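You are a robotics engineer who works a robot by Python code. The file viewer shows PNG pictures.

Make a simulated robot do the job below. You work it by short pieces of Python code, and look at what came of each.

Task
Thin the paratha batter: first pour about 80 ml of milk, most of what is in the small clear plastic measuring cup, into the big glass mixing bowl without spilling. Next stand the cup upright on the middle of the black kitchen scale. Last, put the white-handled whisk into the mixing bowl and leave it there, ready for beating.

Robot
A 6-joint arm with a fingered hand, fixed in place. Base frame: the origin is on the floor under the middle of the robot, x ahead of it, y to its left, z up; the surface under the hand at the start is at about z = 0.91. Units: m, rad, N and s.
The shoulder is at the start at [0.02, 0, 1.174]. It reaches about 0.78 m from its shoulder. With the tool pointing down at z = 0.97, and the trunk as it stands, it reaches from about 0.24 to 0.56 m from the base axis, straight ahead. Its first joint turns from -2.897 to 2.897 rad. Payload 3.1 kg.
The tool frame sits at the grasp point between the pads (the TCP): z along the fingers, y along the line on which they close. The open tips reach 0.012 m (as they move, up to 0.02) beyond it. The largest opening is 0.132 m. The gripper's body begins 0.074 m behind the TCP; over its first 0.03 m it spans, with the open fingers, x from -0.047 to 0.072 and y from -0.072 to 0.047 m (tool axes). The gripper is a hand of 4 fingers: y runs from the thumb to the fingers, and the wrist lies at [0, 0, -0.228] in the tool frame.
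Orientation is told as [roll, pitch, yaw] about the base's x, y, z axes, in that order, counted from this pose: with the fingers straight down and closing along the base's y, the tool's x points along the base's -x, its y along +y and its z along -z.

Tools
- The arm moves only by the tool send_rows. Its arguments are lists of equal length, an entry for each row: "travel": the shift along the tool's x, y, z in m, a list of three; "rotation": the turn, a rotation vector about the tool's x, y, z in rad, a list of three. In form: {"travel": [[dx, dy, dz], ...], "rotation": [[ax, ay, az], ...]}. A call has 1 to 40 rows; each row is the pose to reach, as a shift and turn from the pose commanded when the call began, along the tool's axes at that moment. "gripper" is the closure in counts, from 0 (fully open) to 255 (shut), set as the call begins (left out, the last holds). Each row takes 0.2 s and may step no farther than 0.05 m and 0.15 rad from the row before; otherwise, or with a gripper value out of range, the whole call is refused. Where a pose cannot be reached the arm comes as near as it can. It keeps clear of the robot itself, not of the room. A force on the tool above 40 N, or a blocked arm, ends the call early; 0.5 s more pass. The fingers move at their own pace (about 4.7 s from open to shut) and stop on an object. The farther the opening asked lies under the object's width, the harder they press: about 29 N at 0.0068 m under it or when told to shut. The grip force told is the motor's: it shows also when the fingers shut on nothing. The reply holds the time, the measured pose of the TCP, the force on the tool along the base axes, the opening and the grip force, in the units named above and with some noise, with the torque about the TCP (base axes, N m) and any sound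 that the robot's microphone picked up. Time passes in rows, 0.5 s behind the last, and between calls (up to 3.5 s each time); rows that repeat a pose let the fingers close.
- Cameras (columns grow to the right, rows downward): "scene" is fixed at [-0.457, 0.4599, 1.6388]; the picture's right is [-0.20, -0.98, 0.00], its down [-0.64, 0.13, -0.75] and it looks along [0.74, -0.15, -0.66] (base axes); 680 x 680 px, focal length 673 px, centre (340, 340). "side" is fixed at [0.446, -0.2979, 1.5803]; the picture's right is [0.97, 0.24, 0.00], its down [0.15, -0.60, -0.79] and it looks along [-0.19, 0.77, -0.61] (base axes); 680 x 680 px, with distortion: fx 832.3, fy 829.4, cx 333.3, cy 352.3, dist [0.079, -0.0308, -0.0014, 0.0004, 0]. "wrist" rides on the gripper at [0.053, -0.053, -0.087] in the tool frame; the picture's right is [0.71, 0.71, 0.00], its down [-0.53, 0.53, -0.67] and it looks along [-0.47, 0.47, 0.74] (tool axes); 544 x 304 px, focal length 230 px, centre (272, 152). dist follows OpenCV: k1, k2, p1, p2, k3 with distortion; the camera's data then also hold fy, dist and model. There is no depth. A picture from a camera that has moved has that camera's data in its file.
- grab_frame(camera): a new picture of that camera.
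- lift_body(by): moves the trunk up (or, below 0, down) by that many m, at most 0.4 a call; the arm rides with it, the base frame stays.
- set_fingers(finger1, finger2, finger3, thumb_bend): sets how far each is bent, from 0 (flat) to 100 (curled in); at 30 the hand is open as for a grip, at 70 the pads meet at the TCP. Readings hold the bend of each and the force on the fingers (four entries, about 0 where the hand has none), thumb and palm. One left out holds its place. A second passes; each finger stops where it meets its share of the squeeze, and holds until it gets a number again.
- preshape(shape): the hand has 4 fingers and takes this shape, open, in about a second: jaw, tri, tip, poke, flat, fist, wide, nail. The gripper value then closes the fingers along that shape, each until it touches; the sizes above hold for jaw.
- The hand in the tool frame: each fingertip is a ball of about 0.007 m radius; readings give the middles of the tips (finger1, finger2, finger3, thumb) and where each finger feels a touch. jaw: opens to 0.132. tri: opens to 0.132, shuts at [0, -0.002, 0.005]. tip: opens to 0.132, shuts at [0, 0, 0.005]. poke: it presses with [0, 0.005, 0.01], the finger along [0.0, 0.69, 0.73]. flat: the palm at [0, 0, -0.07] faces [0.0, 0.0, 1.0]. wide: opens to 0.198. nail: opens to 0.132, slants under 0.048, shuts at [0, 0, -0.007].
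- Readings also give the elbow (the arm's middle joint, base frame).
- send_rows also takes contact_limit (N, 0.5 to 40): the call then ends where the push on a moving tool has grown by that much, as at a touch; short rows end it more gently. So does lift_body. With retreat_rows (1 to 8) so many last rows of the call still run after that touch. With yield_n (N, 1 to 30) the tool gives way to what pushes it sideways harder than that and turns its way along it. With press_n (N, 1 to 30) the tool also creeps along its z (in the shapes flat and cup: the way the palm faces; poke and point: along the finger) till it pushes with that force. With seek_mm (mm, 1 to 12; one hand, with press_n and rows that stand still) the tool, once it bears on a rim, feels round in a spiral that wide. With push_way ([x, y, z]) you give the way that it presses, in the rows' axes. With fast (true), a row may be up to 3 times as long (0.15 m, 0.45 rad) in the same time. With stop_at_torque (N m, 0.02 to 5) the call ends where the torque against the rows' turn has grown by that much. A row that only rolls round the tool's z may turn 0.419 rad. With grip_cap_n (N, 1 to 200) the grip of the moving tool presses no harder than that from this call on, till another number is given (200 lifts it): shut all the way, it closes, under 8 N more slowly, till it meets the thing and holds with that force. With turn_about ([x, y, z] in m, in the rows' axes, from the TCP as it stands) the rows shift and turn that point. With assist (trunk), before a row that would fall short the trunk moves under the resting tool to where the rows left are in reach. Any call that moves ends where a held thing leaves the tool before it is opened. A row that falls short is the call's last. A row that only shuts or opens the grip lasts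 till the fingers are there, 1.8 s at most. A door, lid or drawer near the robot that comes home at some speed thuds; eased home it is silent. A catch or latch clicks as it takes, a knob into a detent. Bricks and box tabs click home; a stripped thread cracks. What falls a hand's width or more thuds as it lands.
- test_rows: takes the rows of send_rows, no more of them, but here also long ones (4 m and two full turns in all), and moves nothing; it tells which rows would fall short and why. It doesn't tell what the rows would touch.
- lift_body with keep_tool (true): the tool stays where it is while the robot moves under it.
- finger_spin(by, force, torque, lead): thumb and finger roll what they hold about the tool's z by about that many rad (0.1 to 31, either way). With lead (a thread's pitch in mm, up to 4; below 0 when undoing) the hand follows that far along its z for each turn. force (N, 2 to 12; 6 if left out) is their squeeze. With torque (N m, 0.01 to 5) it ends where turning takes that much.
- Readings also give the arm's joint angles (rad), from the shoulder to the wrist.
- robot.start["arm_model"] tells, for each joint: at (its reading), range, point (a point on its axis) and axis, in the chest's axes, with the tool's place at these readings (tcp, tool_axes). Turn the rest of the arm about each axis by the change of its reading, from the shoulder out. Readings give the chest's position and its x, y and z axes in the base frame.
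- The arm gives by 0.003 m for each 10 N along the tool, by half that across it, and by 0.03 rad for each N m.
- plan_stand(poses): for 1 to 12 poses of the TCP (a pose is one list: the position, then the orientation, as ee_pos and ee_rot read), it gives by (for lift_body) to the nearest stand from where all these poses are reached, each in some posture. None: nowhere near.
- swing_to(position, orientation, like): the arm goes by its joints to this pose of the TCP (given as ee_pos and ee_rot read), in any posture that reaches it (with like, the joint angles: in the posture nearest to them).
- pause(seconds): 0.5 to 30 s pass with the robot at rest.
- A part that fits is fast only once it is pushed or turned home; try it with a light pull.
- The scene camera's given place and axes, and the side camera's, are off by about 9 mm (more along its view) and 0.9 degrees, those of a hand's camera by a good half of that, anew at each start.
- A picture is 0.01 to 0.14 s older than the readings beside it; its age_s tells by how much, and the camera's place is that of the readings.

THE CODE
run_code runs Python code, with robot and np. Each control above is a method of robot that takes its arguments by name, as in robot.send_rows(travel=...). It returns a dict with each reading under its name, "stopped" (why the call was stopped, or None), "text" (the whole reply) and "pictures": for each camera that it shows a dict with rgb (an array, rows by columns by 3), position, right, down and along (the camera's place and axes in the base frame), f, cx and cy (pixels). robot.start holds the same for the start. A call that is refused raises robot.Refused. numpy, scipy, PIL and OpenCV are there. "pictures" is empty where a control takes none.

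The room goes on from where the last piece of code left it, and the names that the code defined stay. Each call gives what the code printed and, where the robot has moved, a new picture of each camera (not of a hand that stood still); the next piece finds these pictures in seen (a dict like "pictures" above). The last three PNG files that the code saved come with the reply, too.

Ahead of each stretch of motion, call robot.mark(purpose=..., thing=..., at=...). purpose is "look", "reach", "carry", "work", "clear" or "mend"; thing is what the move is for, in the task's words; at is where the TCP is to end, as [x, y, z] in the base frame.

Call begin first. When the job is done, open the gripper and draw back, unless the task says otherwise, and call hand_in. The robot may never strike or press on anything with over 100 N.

Request:
begin()

```text
The code runs in /workdir/runs/start0.
time: 0.0
ee_pos: [0.3738, 0.1393, 1.3097]
ee_rot: [-0.003, 0.002, 0.0]
force: [-0.3, -0.1, 0.5]
ft_torque: [-0.06, -0.01, 0.01]
opening: 0.1318
gripper_force: 0.1
shape: jaw
bend: [30.0, 30.0, 30.0, 30.0]
finger forces: [0.0, 0.1, 0.0, 0.0, 0.1, 0.1]
fingertips: [[0.0715, -0.0006, 0.0052], [-0.0003, 0.0719, 0.0054], [-0.0719, 0.0002, 0.0044], [0.0001, -0.0728, 0.005]]
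joint angles: [-0.372, 0.391, 0.0, 0.833, 0.0, 1.918, -1.199]
elbow: [0.1472, 0.0452, 1.4151]
trunk travel left (down, up): [-0.299, 0.087]
chest position: [0.0021, 0.0016, 1.1735]
chest axes: [[1.0, 0.0, -0.001], [0.0, 1.0, -0.0011], [0.001, 0.0011, 1.0]]
at 0 s; pictures: scene, wrist, side
```

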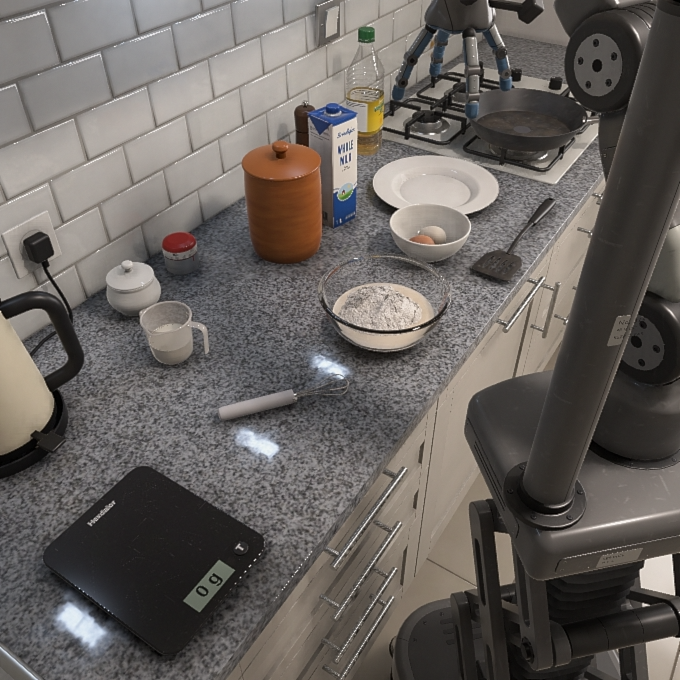

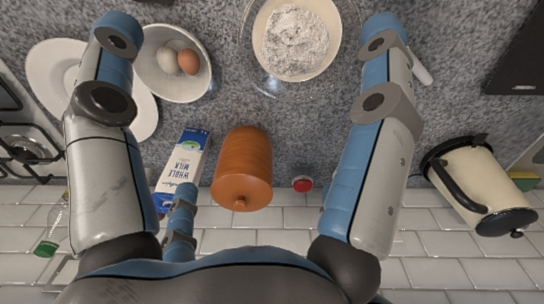

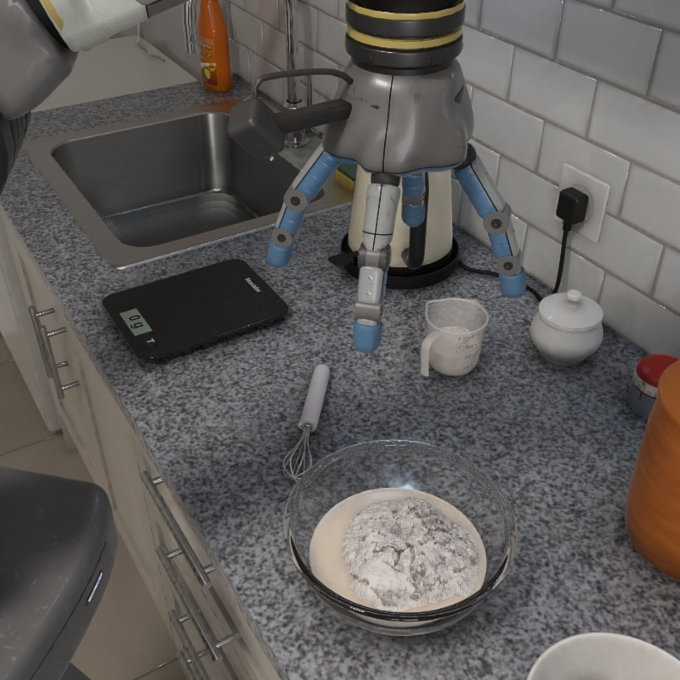

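```python
from PIL import Image
import cv2
S=robot.start
print(S.keys())
for k,v in S['pictures'].items():
    print(k,{a:b for a,b in v.items() if a!='rgb'})
print(S['arm_model'])
def crop(p,box,sc,name):
    im=Image.fromarray(np.asarray(p['rgb']).astype(np.uint8)).crop(box)
    im=im.resize((im.width*sc,im.height*sc),Image.BICUBIC); im.save(name)
P0=S['pictures']
crop(P0['scene'],(120,280,230,390),8,'a.png')
crop(P0['side'],(400,280,510,390),8,'b.png')
crop(P0['wrist'],(0,0,544,304),2,'c.png')
```

```text
dict_keys(['stopped', 'text', 'time', 'ee_pos', 'ee_rot', 'force', 'ft_torque', 'opening', 'gripper_force', 'shape', 'bend', 'finger forces', 'fingertips', 'joint angles', 'elbow', 'trunk travel left (down, up)', 'chest position', 'chest axes', 'pictures', 'arm_model'])
scene {'position': array([-0.457 ,  0.4599,  1.6388]), 'right': array([-0.1975, -0.9803,  0.    ]), 'down': array([-0.6445,  0.1298, -0.7535]), 'along': array([ 0.7386, -0.1488, -0.6575]), 'f': 673.1, 'cx': 340.0, 'cy': 340.0, 'age_s': 0.041}
wrist {'position': array([0.3208, 0.0842, 1.3975]), 'right': array([-0.707 ,  0.7072,  0.0012]), 'down': array([0.5271, 0.5258, 0.6677]), 'along': array([ 0.4715,  0.4727, -0.7445]), 'f': 229.6, 'cx': 272.0, 'cy': 152.0, 'age_s': 0.038}
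side {'position': array([ 0.446 , -0.2979,  1.5803]), 'right': array([0.9703, 0.2419, 0.    ]), 'down': array([ 0.1487, -0.5964, -0.7888]), 'along': array([-0.1908,  0.7653, -0.6147]), 'f': 832.3, 'cx': 333.3, 'cy': 352.3, 'fy': 829.4, 'dist': array([ 0.079 , -0.0308, -0.0014,  0.0004,  0.    ]), 'model': 'radial', 'age_s': 0.024}
{'at': [-0.37228, 0.39026, 0.0, 0.83305, 0.0, 1.91829, -1.19852], 'range': [[-2.86234, 2.86234], [-1.46608, 2.05949], [0.0, 0.0], [0.03491, 2.56563], [-2.86234, 2.86234], [-2.00713, 2.00713], [-3.00197, 3.00197]], 'point': [[0.019, -0.0011, -0.1504], [0.0188, -0.0013, 0.0007], [0.048, 0.01, 0.077], [0.1449, 0.0477, 0.2422], [0.2099, 0.0731, 0.3033], [0.3709, 0.1359, 0.3661], [0.3709, 0.1359, 0.2961]], 'axis': [[0.001, 0.0011, -1.0], [-0.3637, 0.9315, 0.0007], [0.0, 0.0, 0.0], [-0.3637, 0.9315, 0.0007], [0.8755, 0.3416, 0.3418], [-0.3637, 0.9315, 0.0006], [0.001, 0.0011, -1.0]], 'slides': [False, False, False, False, False, False, False], 'tcp': [0.3711, 0.1361, 0.1382], 'tool_axes': [[-1.0, 0.0, -0.001], [0.0, 1.0, 0.0011], [0.001, 0.0011, -1.0]]}
at 0 s; pictures: a.png, b.png, c.png
```

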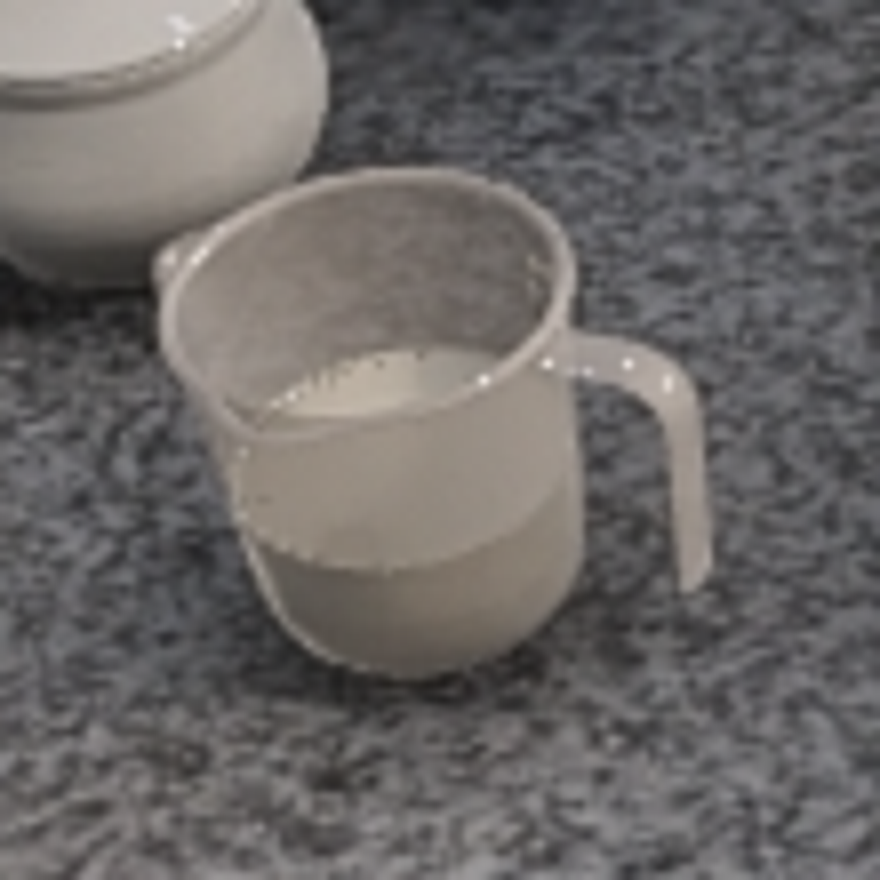

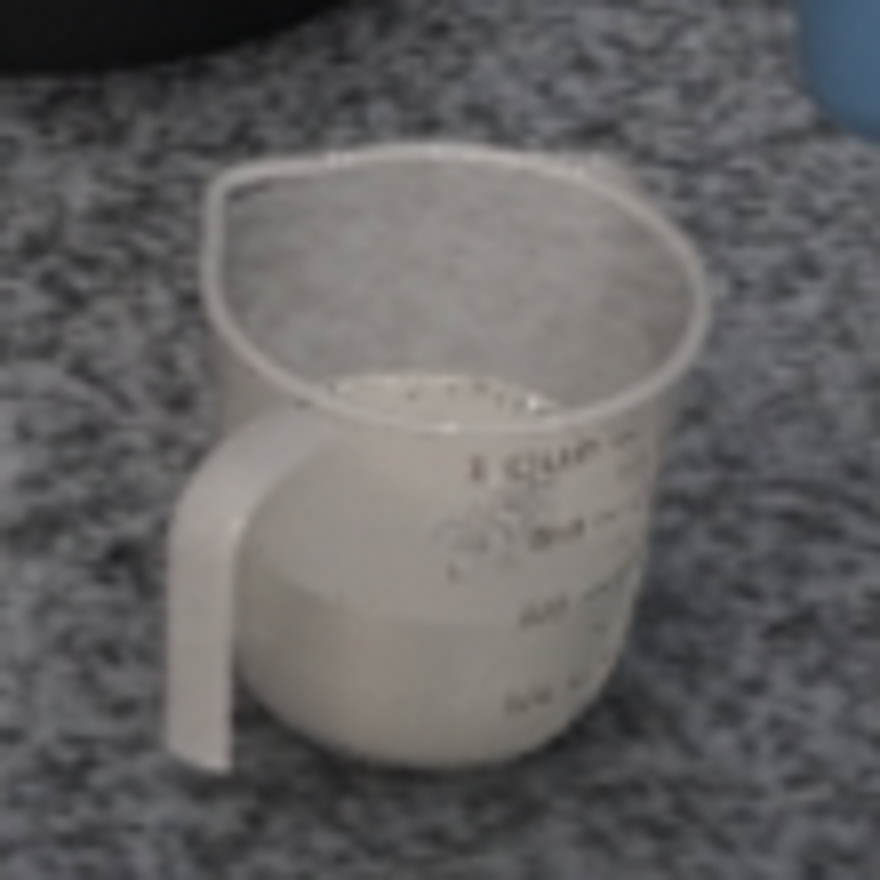

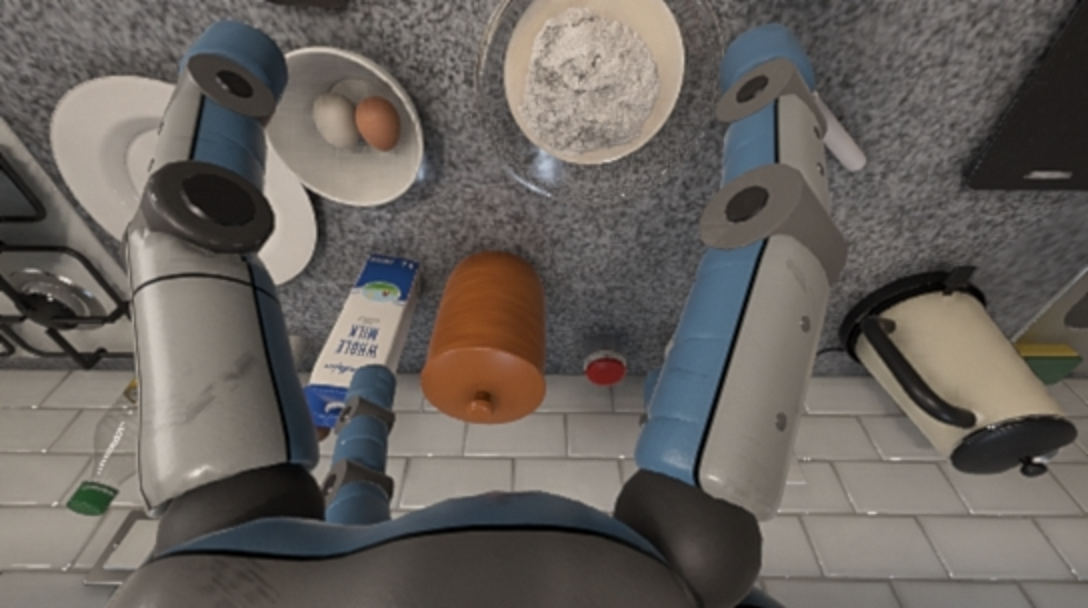

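```python
def avg(cam,n=8):
    fs=[robot.grab_frame(camera=cam)['pictures'][cam] for _ in range(n)]
    p=dict(fs[-1]); p['rgb']=np.mean([np.asarray(f['rgb'],float) for f in fs],0); return p
A={c:avg(c) for c in ['scene','side','wrist']}
def Kd(p):
    K=np.array([[p['f'],0,p['cx']],[0,p.get('fy',p['f']),p['cy']],[0,0,1.]])
    return K,np.array(p.get('dist',np.zeros(5)),float)
def RM(p): return np.array([p['right'],p['down'],p['along']],float)
def ray(p,uv):
    K,d=Kd(p); xy=cv2.undistortPoints(np.array([[uv]],float),K,d)[0,0]
    v=RM(p).T@np.array([xy[0],xy[1],1]); return np.array(p['position'],float),v/np.linalg.norm(v)
def proj(p,X):
    X=np.atleast_2d(np.array(X,float)); K,d=Kd(p); Y=(X-p['position'])@RM(p).T
    return cv2.projectPoints(Y,np.zeros(3),np.zeros(3),K,d)[0][:,0]
def onz(p,uv,z):
    o,v=ray(p,uv); return o+v*(z-o[2])/v[2]
def tri(*obs):
    M=np.zeros((3,3));b=np.zeros(3);rs=[ray(p,uv) for p,uv in obs]
    for o,v in rs:
        Q=np.eye(3)-np.outer(v,v);M+=Q;b+=Q@o
    X=np.linalg.solve(M,b)
    return X,[round(float(np.linalg.norm(np.cross(X-o,v))),4) for o,v in rs]
np.set_printoptions(precision=4,suppress=True)
def crop(p,box,sc,name,pts=None,gain=1.0):
    im=Image.fromarray(np.clip(np.asarray(p['rgb'],float)*gain,0,255).astype(np.uint8)).crop(box)
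    im=np.array(im.resize((im.width*sc,im.height*sc),Image.BICUBIC))
    if pts is not None:
        for u,v in pts:
            cv2.circle(im,(int(round((u-box[0])*sc)),int(round((v-box[1])*sc))),2,(255,0,0),-1)
    Image.fromarray(im).save(name)
crop(A['scene'],(120,280,230,390),8,'a.png',gain=1.3)
crop(A['side'],(400,280,510,390),8,'b.png',gain=1.3)
crop(A['scene'],(200,240,470,440),4,'c.png')
sc,sd=A['scene'],A['side']
f1=lambda x,y:(120+x/8,280+y/8); f2=lambda x,y:(400+x/8,280+y/8)
print('spout',tri((sc,f1(232,432)),(sd,f2(215,180))))
print('handle end',tri((sc,f1(697,585)),(sd,f2(198,762))))
print('sugar knob',tri((sc,(127,265)),(sd,(574,296))))
```

```text
spout (array([0.351 , 0.5876, 0.9777]), [0.0038, 0.0038])
handle end (array([0.3628, 0.5102, 0.9177]), [0.0007, 0.0007])
sugar knob (array([0.5287, 0.6252, 0.9894]), [0.0016, 0.0016])
at 0 s; pictures: a.png, b.png, c.png
```

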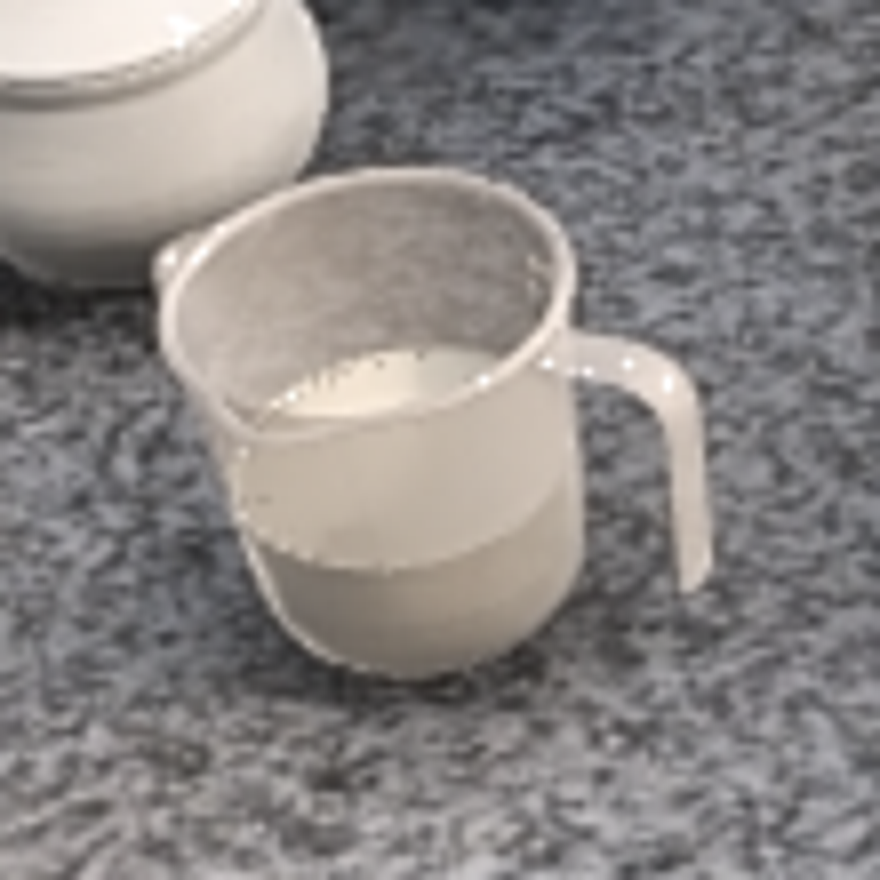

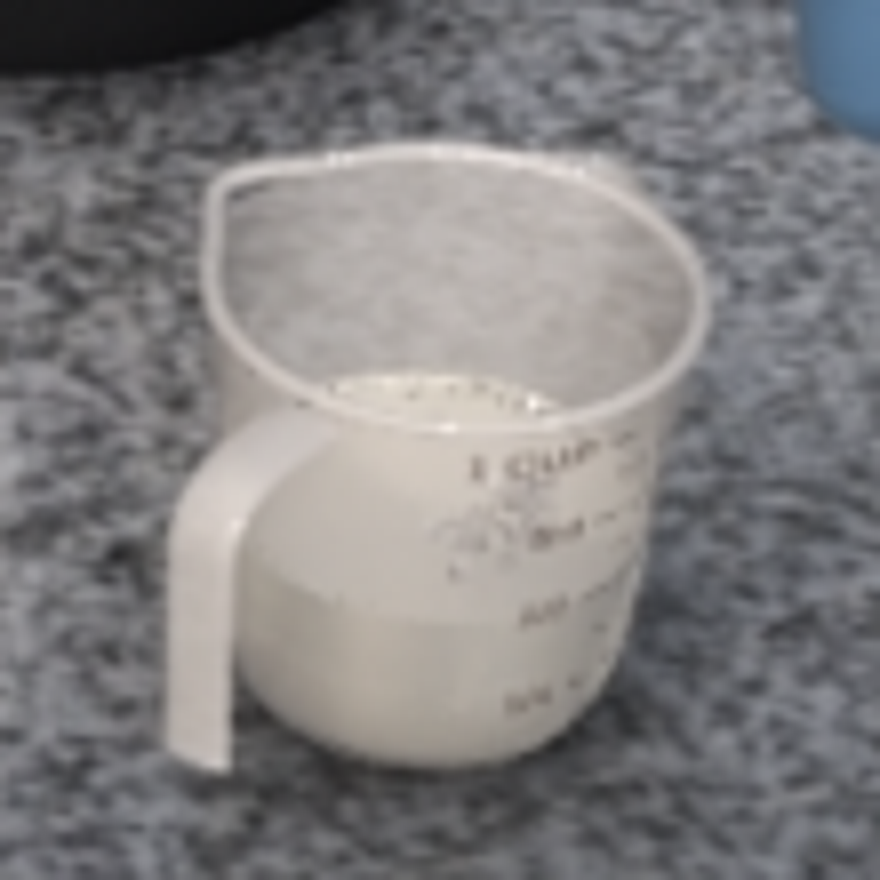

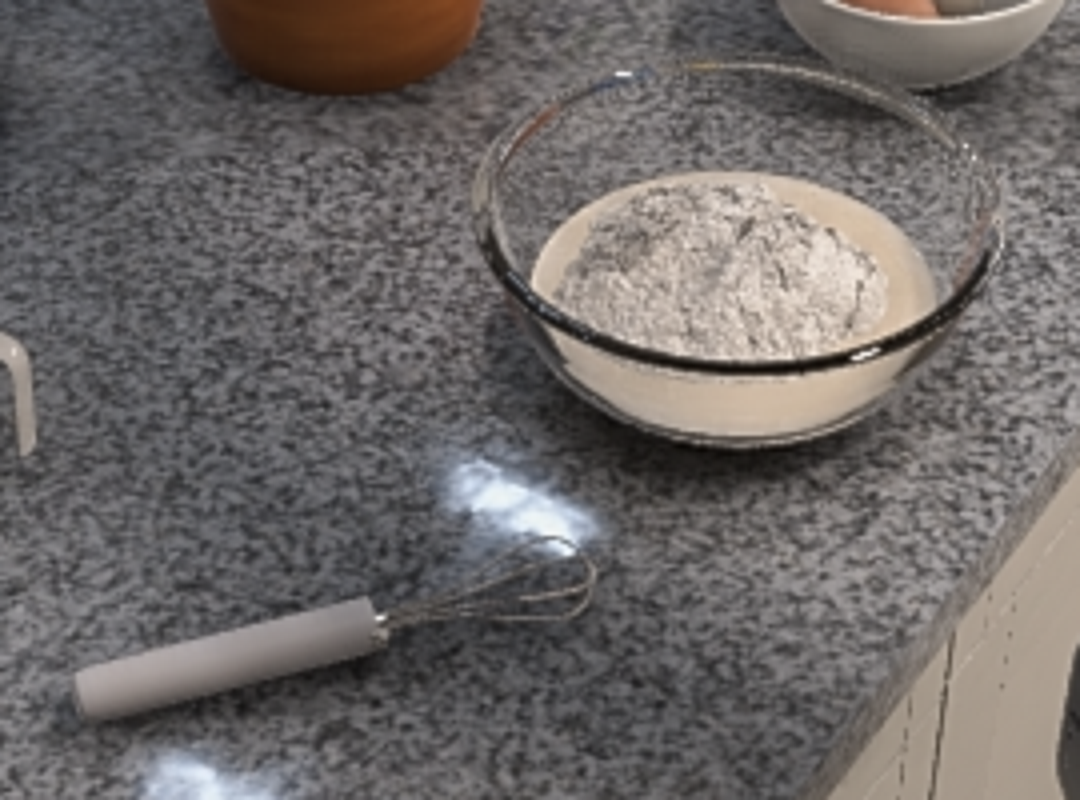

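```python
from scipy.spatial.transform import Rotation as Rot
R0=np.diag([-1.,1,-1])
def Rof(rpy): return Rot.from_euler('xyz',rpy).as_matrix()@R0
def rpyof(R): return Rot.from_matrix(R@R0.T).as_euler('xyz')
p0=np.array(S['ee_pos']);Rs=Rof(S['ee_rot'])
tips=np.array(S['fingertips'])@Rs.T+p0
print(tips)
crop(A['scene'],(375,0,555,130),6,'a.png',proj(sc,tips))
crop(A['side'],(240,130,550,370),4,'b.png',proj(sd,tips))
def rect(p,z,x0=-0.1,x1=0.8,y0=-0.1,y1=0.9,res=0.001):
    xs=np.arange(x1,x0,-res);ys=np.arange(y1,y0,-res)
    X,Y=np.meshgrid(xs,ys,indexing='ij')
    uv=proj(p,np.c_[X.ravel(),Y.ravel(),np.full(X.size,z)]).reshape(X.shape+(2,)).astype(np.float32)-0.5
    return cv2.remap(np.asarray(p['rgb'],np.float32),uv[...,0],uv[...,1],cv2.INTER_CUBIC)
im=np.hstack([rect(A[c],0.91,res=0.0015) for c in ['scene','side','wrist']])
Image.fromarray(np.clip(im,0,255).astype(np.uint8)).save('c.png')
```

```text
[[0.3023 0.1387 1.3046]
 [0.3741 0.2112 1.3041]
 [0.4457 0.1395 1.3052]
 [0.3737 0.0665 1.3049]]
at 0 s; pictures: a.png, b.png
```

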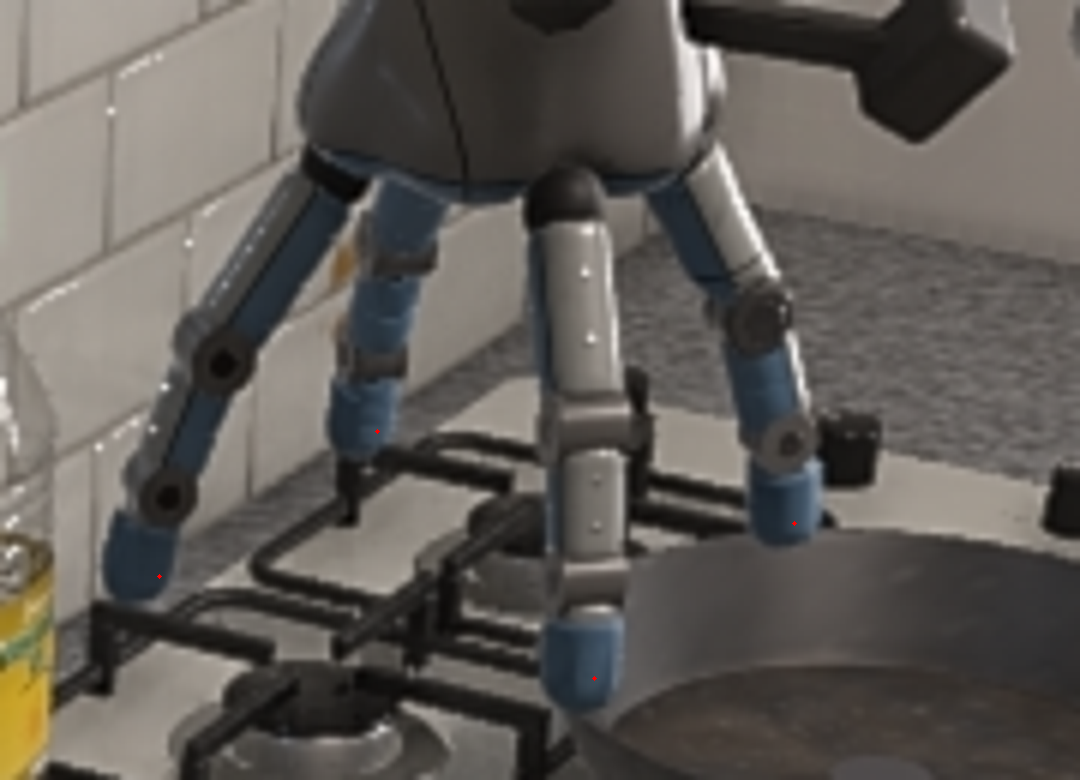

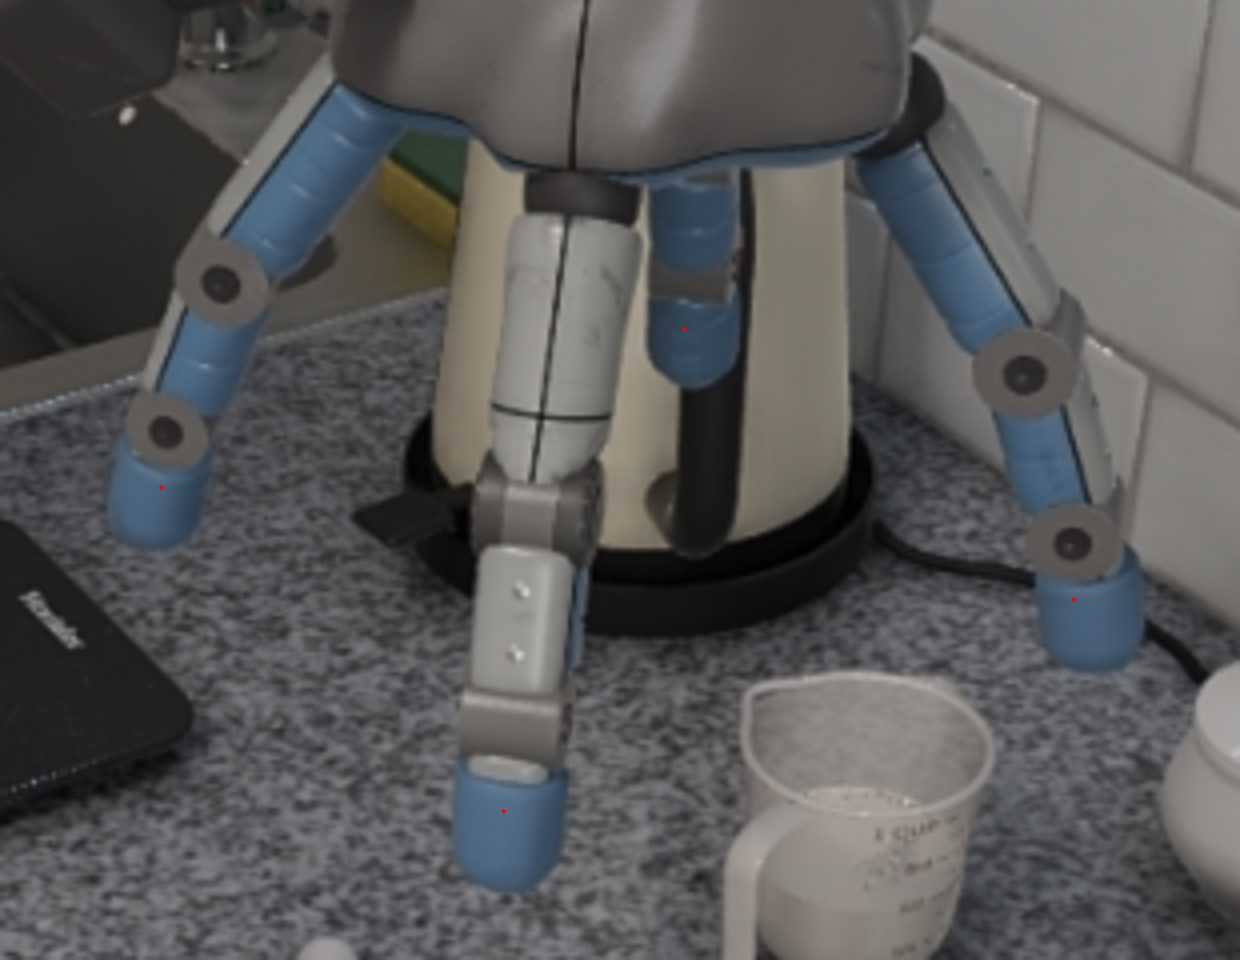

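View /workdir/runs/start0/c.png

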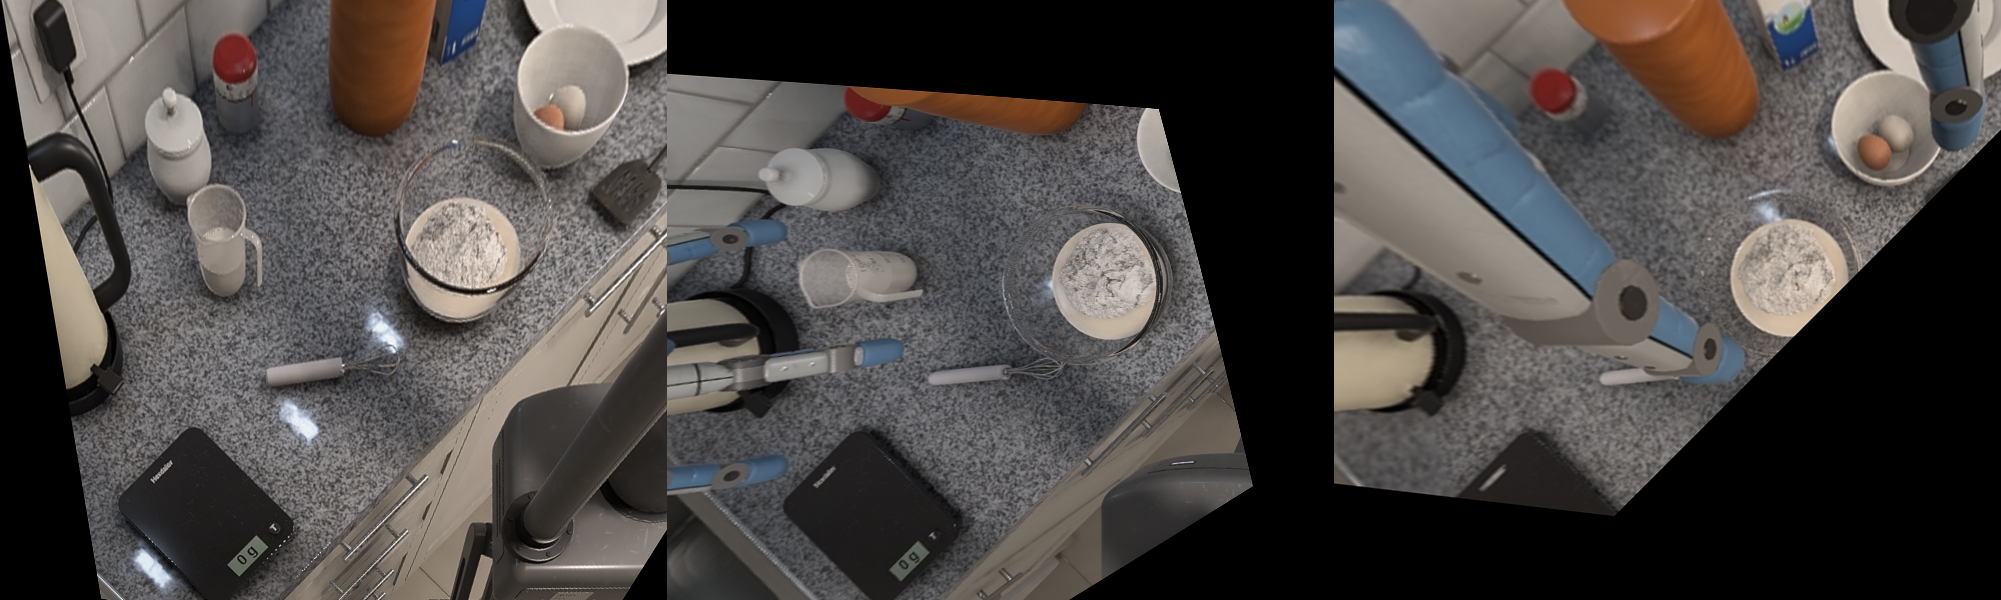

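```python
from scipy.optimize import least_squares
res=0.001
G={c:cv2.cvtColor(rect(A[c],0.91),cv2.COLOR_RGB2GRAY) for c in A}
def hp(g,s): return cv2.GaussianBlur(g,(0,0),s)-cv2.GaussianBlur(g,(0,0),8)
def matches(ga,gb,s,th,w=28,m=22):
    a,b=hp(ga,s),hp(gb,s);out=[]
    for i in range(w+m,a.shape[0]-w-m,30):
        for j in range(w+m,a.shape[1]-w-m,30):
            t=a[i-w:i+w,j-w:j+w]
            if ga[i-w:i+w,j-w:j+w].min()<15 or ga[i-w:i+w,j-w:j+w].max()>170 or t.std()<2: continue
            r=cv2.matchTemplate(b[i-w-m:i+w+m,j-w-m:j+w+m],t,cv2.TM_CCOEFF_NORMED)
            _,mx,_,(x,y)=cv2.minMaxLoc(r)
            r2=r.copy(); r2[max(0,y-6):y+7,max(0,x-6):x+7]=-1
            if mx>th and r2.max()<mx-0.25 and 0<x<2*m and 0<y<2*m:
                dx=0.5*(r[y,x-1]-r[y,x+1])/(r[y,x-1]-2*r[y,x]+r[y,x+1]);dy=0.5*(r[y-1,x]-r[y+1,x])/(r[y-1,x]-2*r[y,x]+r[y+1,x])
                out.append((0.8-i*res,0.9-j*res,-(y+dy-m)*res,-(x+dx-m)*res,mx))
    return np.array(out)
M1=matches(G['scene'],G['side'],1.3,0.55);M2=matches(G['side'],G['wrist'],2,0.55);M3=matches(G['scene'],G['wrist'],2,0.55)
print(len(M1),len(M2),len(M3));print(M1[::5]);print(M2);print(M3)
```

```text
[ 0.54    0.4    -0.0063 -0.0047  0.9245]
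 [ 0.54    0.37   -0.006  -0.0043  0.9459]
 [ 0.54    0.34   -0.0059 -0.0039  0.959 ]
 [ 0.54    0.31   -0.006  -0.0035  0.9381]
 [ 0.54    0.28   -0.0061 -0.0031  0.5874]
 [ 0.54    0.25   -0.0063 -0.0027  0.5918]
 [ 0.54    0.22   -0.0063 -0.0023  0.7087]
 [ 0.51    0.52   -0.0056 -0.006   0.8751]
 [ 0.51    0.49   -0.0055 -0.0053  0.9145]
 [ 0.51    0.46   -0.0056 -0.0053  0.9215]
 [ 0.51    0.43   -0.0056 -0.0049  0.9239]
 [ 0.51    0.4    -0.0053 -0.0042  0.943 ]
 [ 0.51    0.37   -0.0054 -0.004   0.959 ]
 [ 0.51    0.34   -0.0053 -0.0038  0.9431]
 [ 0.51    0.31   -0.0053 -0.0034  0.8061]
 [ 0.48    0.52   -0.0049 -0.0059  0.7174]
 [ 0.48    0.49   -0.0049 -0.0051  0.9217]
 [ 0.48    0.46   -0.005  -0.0045  0.9278]
 [ 0.48    0.43   -0.0049 -0.0041  0.9511]
 [ 0.48    0.4    -0.0049 -0.0039  0.968 ]
 [ 0.48    0.37   -0.0049 -0.0036  0.92  ]
 [ 0.48    0.34   -0.0048 -0.0037  0.7654]
 [ 0.48    0.31   -0.0038 -0.0041  0.6768]
 [ 0.45    0.49   -0.0045 -0.0046  0.7878]
 [ 0.45    0.46   -0.0043 -0.0041  0.929 ]
 [ 0.45    0.43   -0.0044 -0.0039  0.9559]
 [ 0.45    0.4    -0.0044 -0.0036  0.9075]
 [ 0.45    0.37   -0.0041 -0.0032  0.6671]
 [ 0.42    0.46   -0.0033 -0.0037  0.591 ]
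 [ 0.42    0.43   -0.0037 -0.0034  0.8826]
 [ 0.42    0.4    -0.0038 -0.0032  0.8161]
 [ 0.39    0.4    -0.0033 -0.0023  0.6245]
 [ 0.3     0.67   -0.0026 -0.0022  0.6792]
 [ 0.27    0.55   -0.0022 -0.0008  0.5954]
 [ 0.27    0.52   -0.0021 -0.0007  0.6751]
 [ 0.24    0.61   -0.0025 -0.0006  0.6134]
 [ 0.24    0.58   -0.0025 -0.0009  0.8183]
 [ 0.24    0.55   -0.0025 -0.0009  0.9351]
 [ 0.24    0.52   -0.0018 -0.0012  0.8146]
 [ 0.21    0.67   -0.0031  0.0003  0.8083]
 [ 0.21    0.64   -0.0027  0.0001  0.9221]
 [ 0.21    0.61   -0.0025  0.      0.9589]
 [ 0.21    0.58   -0.0025 -0.      0.9549]
 [ 0.21    0.55   -0.0024 -0.      0.9701]
 [ 0.21    0.52   -0.0018 -0.0006  0.7937]
 [ 0.21    0.4    -0.0016 -0.0002  0.8772]
 [ 0.21    0.37   -0.0018 -0.0002  0.7016]
 [ 0.18    0.7    -0.0029  0.001   0.9589]
 [ 0.18    0.67   -0.0028  0.0008  0.9652]
 [ 0.18    0.64   -0.0027  0.0008  0.9618]
 [ 0.18    0.55   -0.0024  0.0005  0.9539]
 [ 0.18    0.52   -0.0023  0.0005  0.9584]
 [ 0.18    0.49   -0.0022  0.0004  0.9656]
 [ 0.18    0.46   -0.0022  0.0003  0.9757]
 [ 0.18    0.43   -0.0021  0.0003  0.9749]
 [ 0.18    0.4    -0.002   0.0003  0.9712]
 [ 0.15    0.85   -0.0032  0.0024  0.8587]
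 [ 0.15    0.82   -0.0033  0.0019  0.8977]
 [ 0.15    0.79   -0.0038  0.0019  0.7866]
 [ 0.15    0.76   -0.0035  0.0016  0.6783]
 [ 0.15    0.73   -0.003   0.0018  0.8996]
 [ 0.15    0.7    -0.0031  0.0019  0.9707]
 [ 0.15    0.67   -0.0032  0.0017  0.9571]
 [ 0.15    0.64   -0.0035  0.001   0.93  ]
 [ 0.15    0.52   -0.0024  0.0011  0.9635]
 [ 0.15    0.49   -0.0023  0.001   0.9737]
 [ 0.15    0.46   -0.0022  0.0008  0.9787]
 [ 0.15    0.43   -0.0021  0.0009  0.9798]
 [ 0.12    0.85   -0.0031  0.0025  0.6687]
 [ 0.12    0.76   -0.0044  0.0022  0.5556]
 [ 0.12    0.73   -0.003   0.0026  0.6802]
 [ 0.12    0.7    -0.0034  0.0023  0.9201]
 [ 0.12    0.67   -0.0037  0.0003  0.8676]
 [ 0.12    0.49   -0.0025  0.0014  0.9606]
 [ 0.12    0.46   -0.0023  0.0013  0.9712]
 [ 0.12    0.43   -0.0021  0.0016  0.6883]
 [ 0.09    0.46   -0.0023  0.0023  0.6128]]
[[ 0.75    0.16   -0.0104 -0.0123  0.627 ]
 [ 0.72    0.16   -0.0092 -0.0124  0.9069]
 [ 0.69    0.22   -0.0082 -0.0147  0.7329]
 [ 0.69    0.19   -0.007  -0.013   0.8925]
 [ 0.66    0.49   -0.0018 -0.0214  0.6174]
 [ 0.66    0.46   -0.0023 -0.0204  0.7318]
 [ 0.66    0.25   -0.0056 -0.0147  0.7687]
 [ 0.66    0.22   -0.0059 -0.0138  0.9384]
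 [ 0.66    0.19   -0.006  -0.0126  0.7193]
 [ 0.63    0.49   -0.0008 -0.0211  0.8462]
 [ 0.63    0.46   -0.0016 -0.0203  0.8756]
 [ 0.63    0.43   -0.0019 -0.0198  0.7446]
 [ 0.63    0.28   -0.0037 -0.0149  0.8874]
 [ 0.63    0.25   -0.0041 -0.0143  0.939 ]
 [ 0.63    0.22   -0.0047 -0.0135  0.9193]
 [ 0.6     0.52    0.0005 -0.0211  0.7413]
 [ 0.6     0.49   -0.     -0.0207  0.87  ]
 [ 0.6     0.46   -0.0005 -0.0199  0.8877]
 [ 0.6     0.43   -0.0007 -0.019   0.8912]
 [ 0.6     0.4    -0.0006 -0.0181  0.8072]
 [ 0.6     0.37   -0.001  -0.0171  0.7693]
 [ 0.6     0.34   -0.0015 -0.0164  0.8721]
 [ 0.6     0.31   -0.0021 -0.0156  0.9347]
 [ 0.6     0.28   -0.0028 -0.0147  0.9419]
 [ 0.6     0.25   -0.0032 -0.0142  0.8608]
 [ 0.57    0.55    0.0021 -0.0215  0.7039]
 [ 0.57    0.52    0.0015 -0.0208  0.8561]
 [ 0.57    0.49    0.0009 -0.0199  0.8731]
 [ 0.57    0.46    0.0007 -0.0192  0.9149]
 [ 0.57    0.43    0.0005 -0.0181  0.9248]
 [ 0.57    0.4     0.0001 -0.0175  0.8973]
 [ 0.57    0.37   -0.0004 -0.0167  0.8957]
 [ 0.57    0.34   -0.0008 -0.0161  0.9298]
 [ 0.57    0.31   -0.0012 -0.0153  0.9155]
 [ 0.57    0.28   -0.0019 -0.0151  0.6808]
 [ 0.54    0.55    0.0027 -0.0211  0.6341]
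 [ 0.54    0.52    0.0024 -0.02    0.8624]
 [ 0.54    0.49    0.0021 -0.0192  0.8939]
 [ 0.54    0.46    0.0016 -0.0187  0.9203]
 [ 0.54    0.43    0.0009 -0.0179  0.9195]
 [ 0.54    0.4     0.001  -0.0171  0.9165]
 [ 0.54    0.37    0.0007 -0.0163  0.923 ]
 [ 0.54    0.34    0.0004 -0.0155  0.9207]
 [ 0.54    0.22   -0.0026 -0.0116  0.7575]
 [ 0.54    0.19   -0.0033 -0.0111  0.7699]
 [ 0.51    0.52    0.0032 -0.0193  0.6206]
 [ 0.51    0.49    0.003  -0.0189  0.9123]
 [ 0.51    0.46    0.0025 -0.0183  0.8893]
 [ 0.51    0.43    0.002  -0.0176  0.8744]
 [ 0.51    0.4     0.0018 -0.0167  0.9238]
 [ 0.51    0.37    0.0016 -0.016   0.9339]
 [ 0.51    0.34    0.0012 -0.0153  0.9209]
 [ 0.48    0.49    0.0037 -0.0184  0.8638]
 [ 0.48    0.46    0.0033 -0.0176  0.8867]
 [ 0.48    0.43    0.0031 -0.0167  0.9263]
 [ 0.48    0.4     0.0027 -0.0161  0.9373]
 [ 0.48    0.37    0.0023 -0.0154  0.917 ]
 [ 0.48    0.34    0.002  -0.0148  0.7941]
 [ 0.45    0.46    0.0044 -0.017   0.9077]
 [ 0.45    0.43    0.0039 -0.0163  0.9317]
 [ 0.45    0.4     0.0035 -0.0157  0.9297]
 [ 0.45    0.37    0.0032 -0.0149  0.8061]
 [ 0.45    0.34    0.0026 -0.0144  0.5576]
 [ 0.42    0.46    0.0055 -0.0166  0.7499]
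 [ 0.42    0.43    0.005  -0.0158  0.9355]
 [ 0.42    0.4     0.0044 -0.0152  0.9367]
 [ 0.42    0.37    0.0042 -0.0149  0.7334]
 [ 0.39    0.43    0.0054 -0.0155  0.8281]
 [ 0.39    0.4     0.005  -0.0148  0.945 ]
 [ 0.39    0.37    0.0048 -0.0146  0.725 ]
 [ 0.36    0.4     0.0059 -0.0144  0.8152]
 [ 0.36    0.37    0.0055 -0.0144  0.6631]
 [ 0.3     0.67    0.0109 -0.0175  0.6749]
 [ 0.27    0.67    0.011  -0.0168  0.827 ]
 [ 0.27    0.64    0.0102 -0.0163  0.6822]
 [ 0.27    0.61    0.0101 -0.0159  0.5784]
 [ 0.27    0.58    0.01   -0.0156  0.5693]
 [ 0.24    0.7     0.0122 -0.0158  0.6968]
 [ 0.24    0.67    0.0115 -0.0164  0.8887]
 [ 0.24    0.64    0.011  -0.0161  0.9402]
 [ 0.24    0.61    0.0108 -0.0157  0.9152]
 [ 0.24    0.58    0.0103 -0.0153  0.9076]
 [ 0.24    0.55    0.01   -0.0147  0.9043]
 [ 0.21    0.7     0.0124 -0.0158  0.789 ]
 [ 0.21    0.67    0.012  -0.0157  0.9376]
 [ 0.21    0.64    0.0114 -0.0153  0.9322]
 [ 0.21    0.61    0.0111 -0.015   0.932 ]
 [ 0.21    0.58    0.0108 -0.0146  0.934 ]
 [ 0.21    0.55    0.0105 -0.0142  0.9415]
 [ 0.18    0.7     0.0126 -0.0153  0.9162]
 [ 0.18    0.67    0.0123 -0.0151  0.9414]
 [ 0.18    0.64    0.0123 -0.0147  0.7704]
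 [ 0.18    0.58    0.0111 -0.0139  0.7881]
 [ 0.18    0.55    0.0107 -0.0135  0.9562]
 [ 0.18    0.52    0.0103 -0.0131  0.8833]
 [ 0.15    0.73    0.0133 -0.0151  0.8743]
 [ 0.15    0.7     0.013  -0.0146  0.9315]
 [ 0.15    0.67    0.0123 -0.0146  0.8917]
 [ 0.15    0.61   -0.0017 -0.0057  0.655 ]
 [ 0.15    0.55    0.011  -0.0128  0.8395]
 [ 0.15    0.52    0.0108 -0.0124  0.947 ]
 [ 0.12    0.73    0.0136 -0.0142  0.9302]
 [ 0.12    0.7     0.0128 -0.0144  0.8841]
 [ 0.12    0.52    0.011  -0.012   0.8435]
 [ 0.12    0.49    0.0107 -0.0115  0.929 ]
 [ 0.09    0.73    0.0133 -0.0139  0.8423]
 [ 0.09    0.52    0.0112 -0.011   0.659 ]
 [ 0.09    0.49    0.011  -0.011   0.8784]
 [ 0.09    0.46    0.011  -0.0102  0.6711]]
at 0 s; pictures: none, as the robot has not moved
```

```python
def corr(p,d):
    q=dict(p);R=Rot.from_rotvec(d[3:6]).as_matrix()@RM(p)
    q['position']=np.array(p['position'])+RM(p).T@d[:3];q['right'],q['down'],q['along']=R;return q
def onzs(p,uv,z):
    K,d=Kd(p); xy=cv2.undistortPoints(np.array(uv,float)[:,None],K,d)[:,0]
    v=np.c_[xy,np.ones(len(xy))]@RM(p);o=np.array(p['position']);return o+v*((z-o[2])/v[:,2])[:,None]
pairs=[]
for M,a,b in [(M1,'scene','side'),(M2,'side','wrist'),(M3,'scene','wrist')]:
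    M=M[M[:,4]>0.85];z=np.full(len(M),0.91)
    pairs.append((a,b,proj(A[a],np.c_[M[:,:2],z]),proj(A[b],np.c_[M[:,:2]+M[:,2:4],z])));print(len(M))
tsd=np.array([(158,500),(693,342),(1092,617),(509,833)])/4+[240,130]
tsc=np.array([(139,566),(362,426),(583,672),(785,512)])/6+[375,0]
names=['scene','side','wrist']
def resid(x):
    C={n:corr(A[n],x[6*i:6*i+6]) for i,n in enumerate(names)};z=x[18];r=[]
    for a,b,ua,ub in pairs: r.append(((onzs(C[a],ua,z)-onzs(C[b],ub,z))[:,:2]/0.0007).ravel())
    r.append(((proj(C['side'],tips)-tsd)/1.5).ravel());r.append(((proj(C['scene'],tips)-tsc)/1.0).ravel())
    sg=np.r_[[.005,.005,.008],[.009]*3,[.005,.005,.008],[.009]*3,[.003,.003,.004],[.005]*3]
    r.append(x[:18]/sg);r.append([(z-0.91)/0.004]);return np.concatenate(r)
o=least_squares(resid,np.r_[np.zeros(18),0.91],loss='soft_l1');X=o.x
print(X[:18].reshape(3,6),X[18],np.sqrt(np.mean(o.fun**2)));print(np.sqrt(np.diag(np.linalg.inv(o.jac.T@o.jac))));print(o.fun[-35:])
D={n:X[6*i:6*i+6] for i,n in enumerate(names)};ZC=X[18]
C={n:corr(A[n],D[n]) for n in names};sc,sd,wr=C['scene'],C['side'],C['wrist']
print('spout',tri((sc,f1(232,432)),(sd,f2(215,180))))
print('handle end',tri((sc,f1(697,585)),(sd,f2(198,762))))
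print('sugar knob',tri((sc,(127,265)),(sd,(574,296))))
crop(sd,(260,350,540,650),4,'a.png',gain=1.2)
crop(sd,(90,240,300,380),5,'b.png',gain=1.6)
crop(sc,(30,450,280,670),4,'c.png',gain=1.6)
```

```text
91
70
68
[[-0.001  -0.0005  0.0057  0.0026 -0.0002 -0.0047]
 [ 0.0033  0.0002  0.0066 -0.0065  0.0081 -0.0001]
 [ 0.0131  0.0017 -0.0034  0.0102  0.003   0.0096]] 0.9060982698223248 5.154158342563852
[0.0036 0.0031 0.0057 0.001  0.0028 0.0025 0.0017 0.0008 0.0037 0.0009
 0.0031 0.0023 0.0019 0.0008 0.0021 0.0014 0.0026 0.0027 0.0031]
[  1.0497   0.452    0.3923   0.2112  -0.6113  -0.3049  -0.2498  -0.4186
  76.5343  14.9532 -33.7792  21.4818 -34.2165 -43.9331   2.1484  -2.1907
  -0.202   -0.0948   0.7153   0.2889  -0.0186  -0.5244   0.6658   0.0341
   0.8271  -0.725    0.9049  -0.0145   4.3768   0.55    -0.8453   2.046
   0.5906   1.912   -0.9754]
spout (array([0.3439, 0.5864, 0.9836]), [0.0026, 0.0026])
handle end (array([0.3556, 0.5104, 0.9237]), [0.0005, 0.0005])
sugar knob (array([0.5195, 0.623 , 0.9951]), [0.0001, 0.0001])
at 0 s; pictures: a.png, b.png, c.png
```

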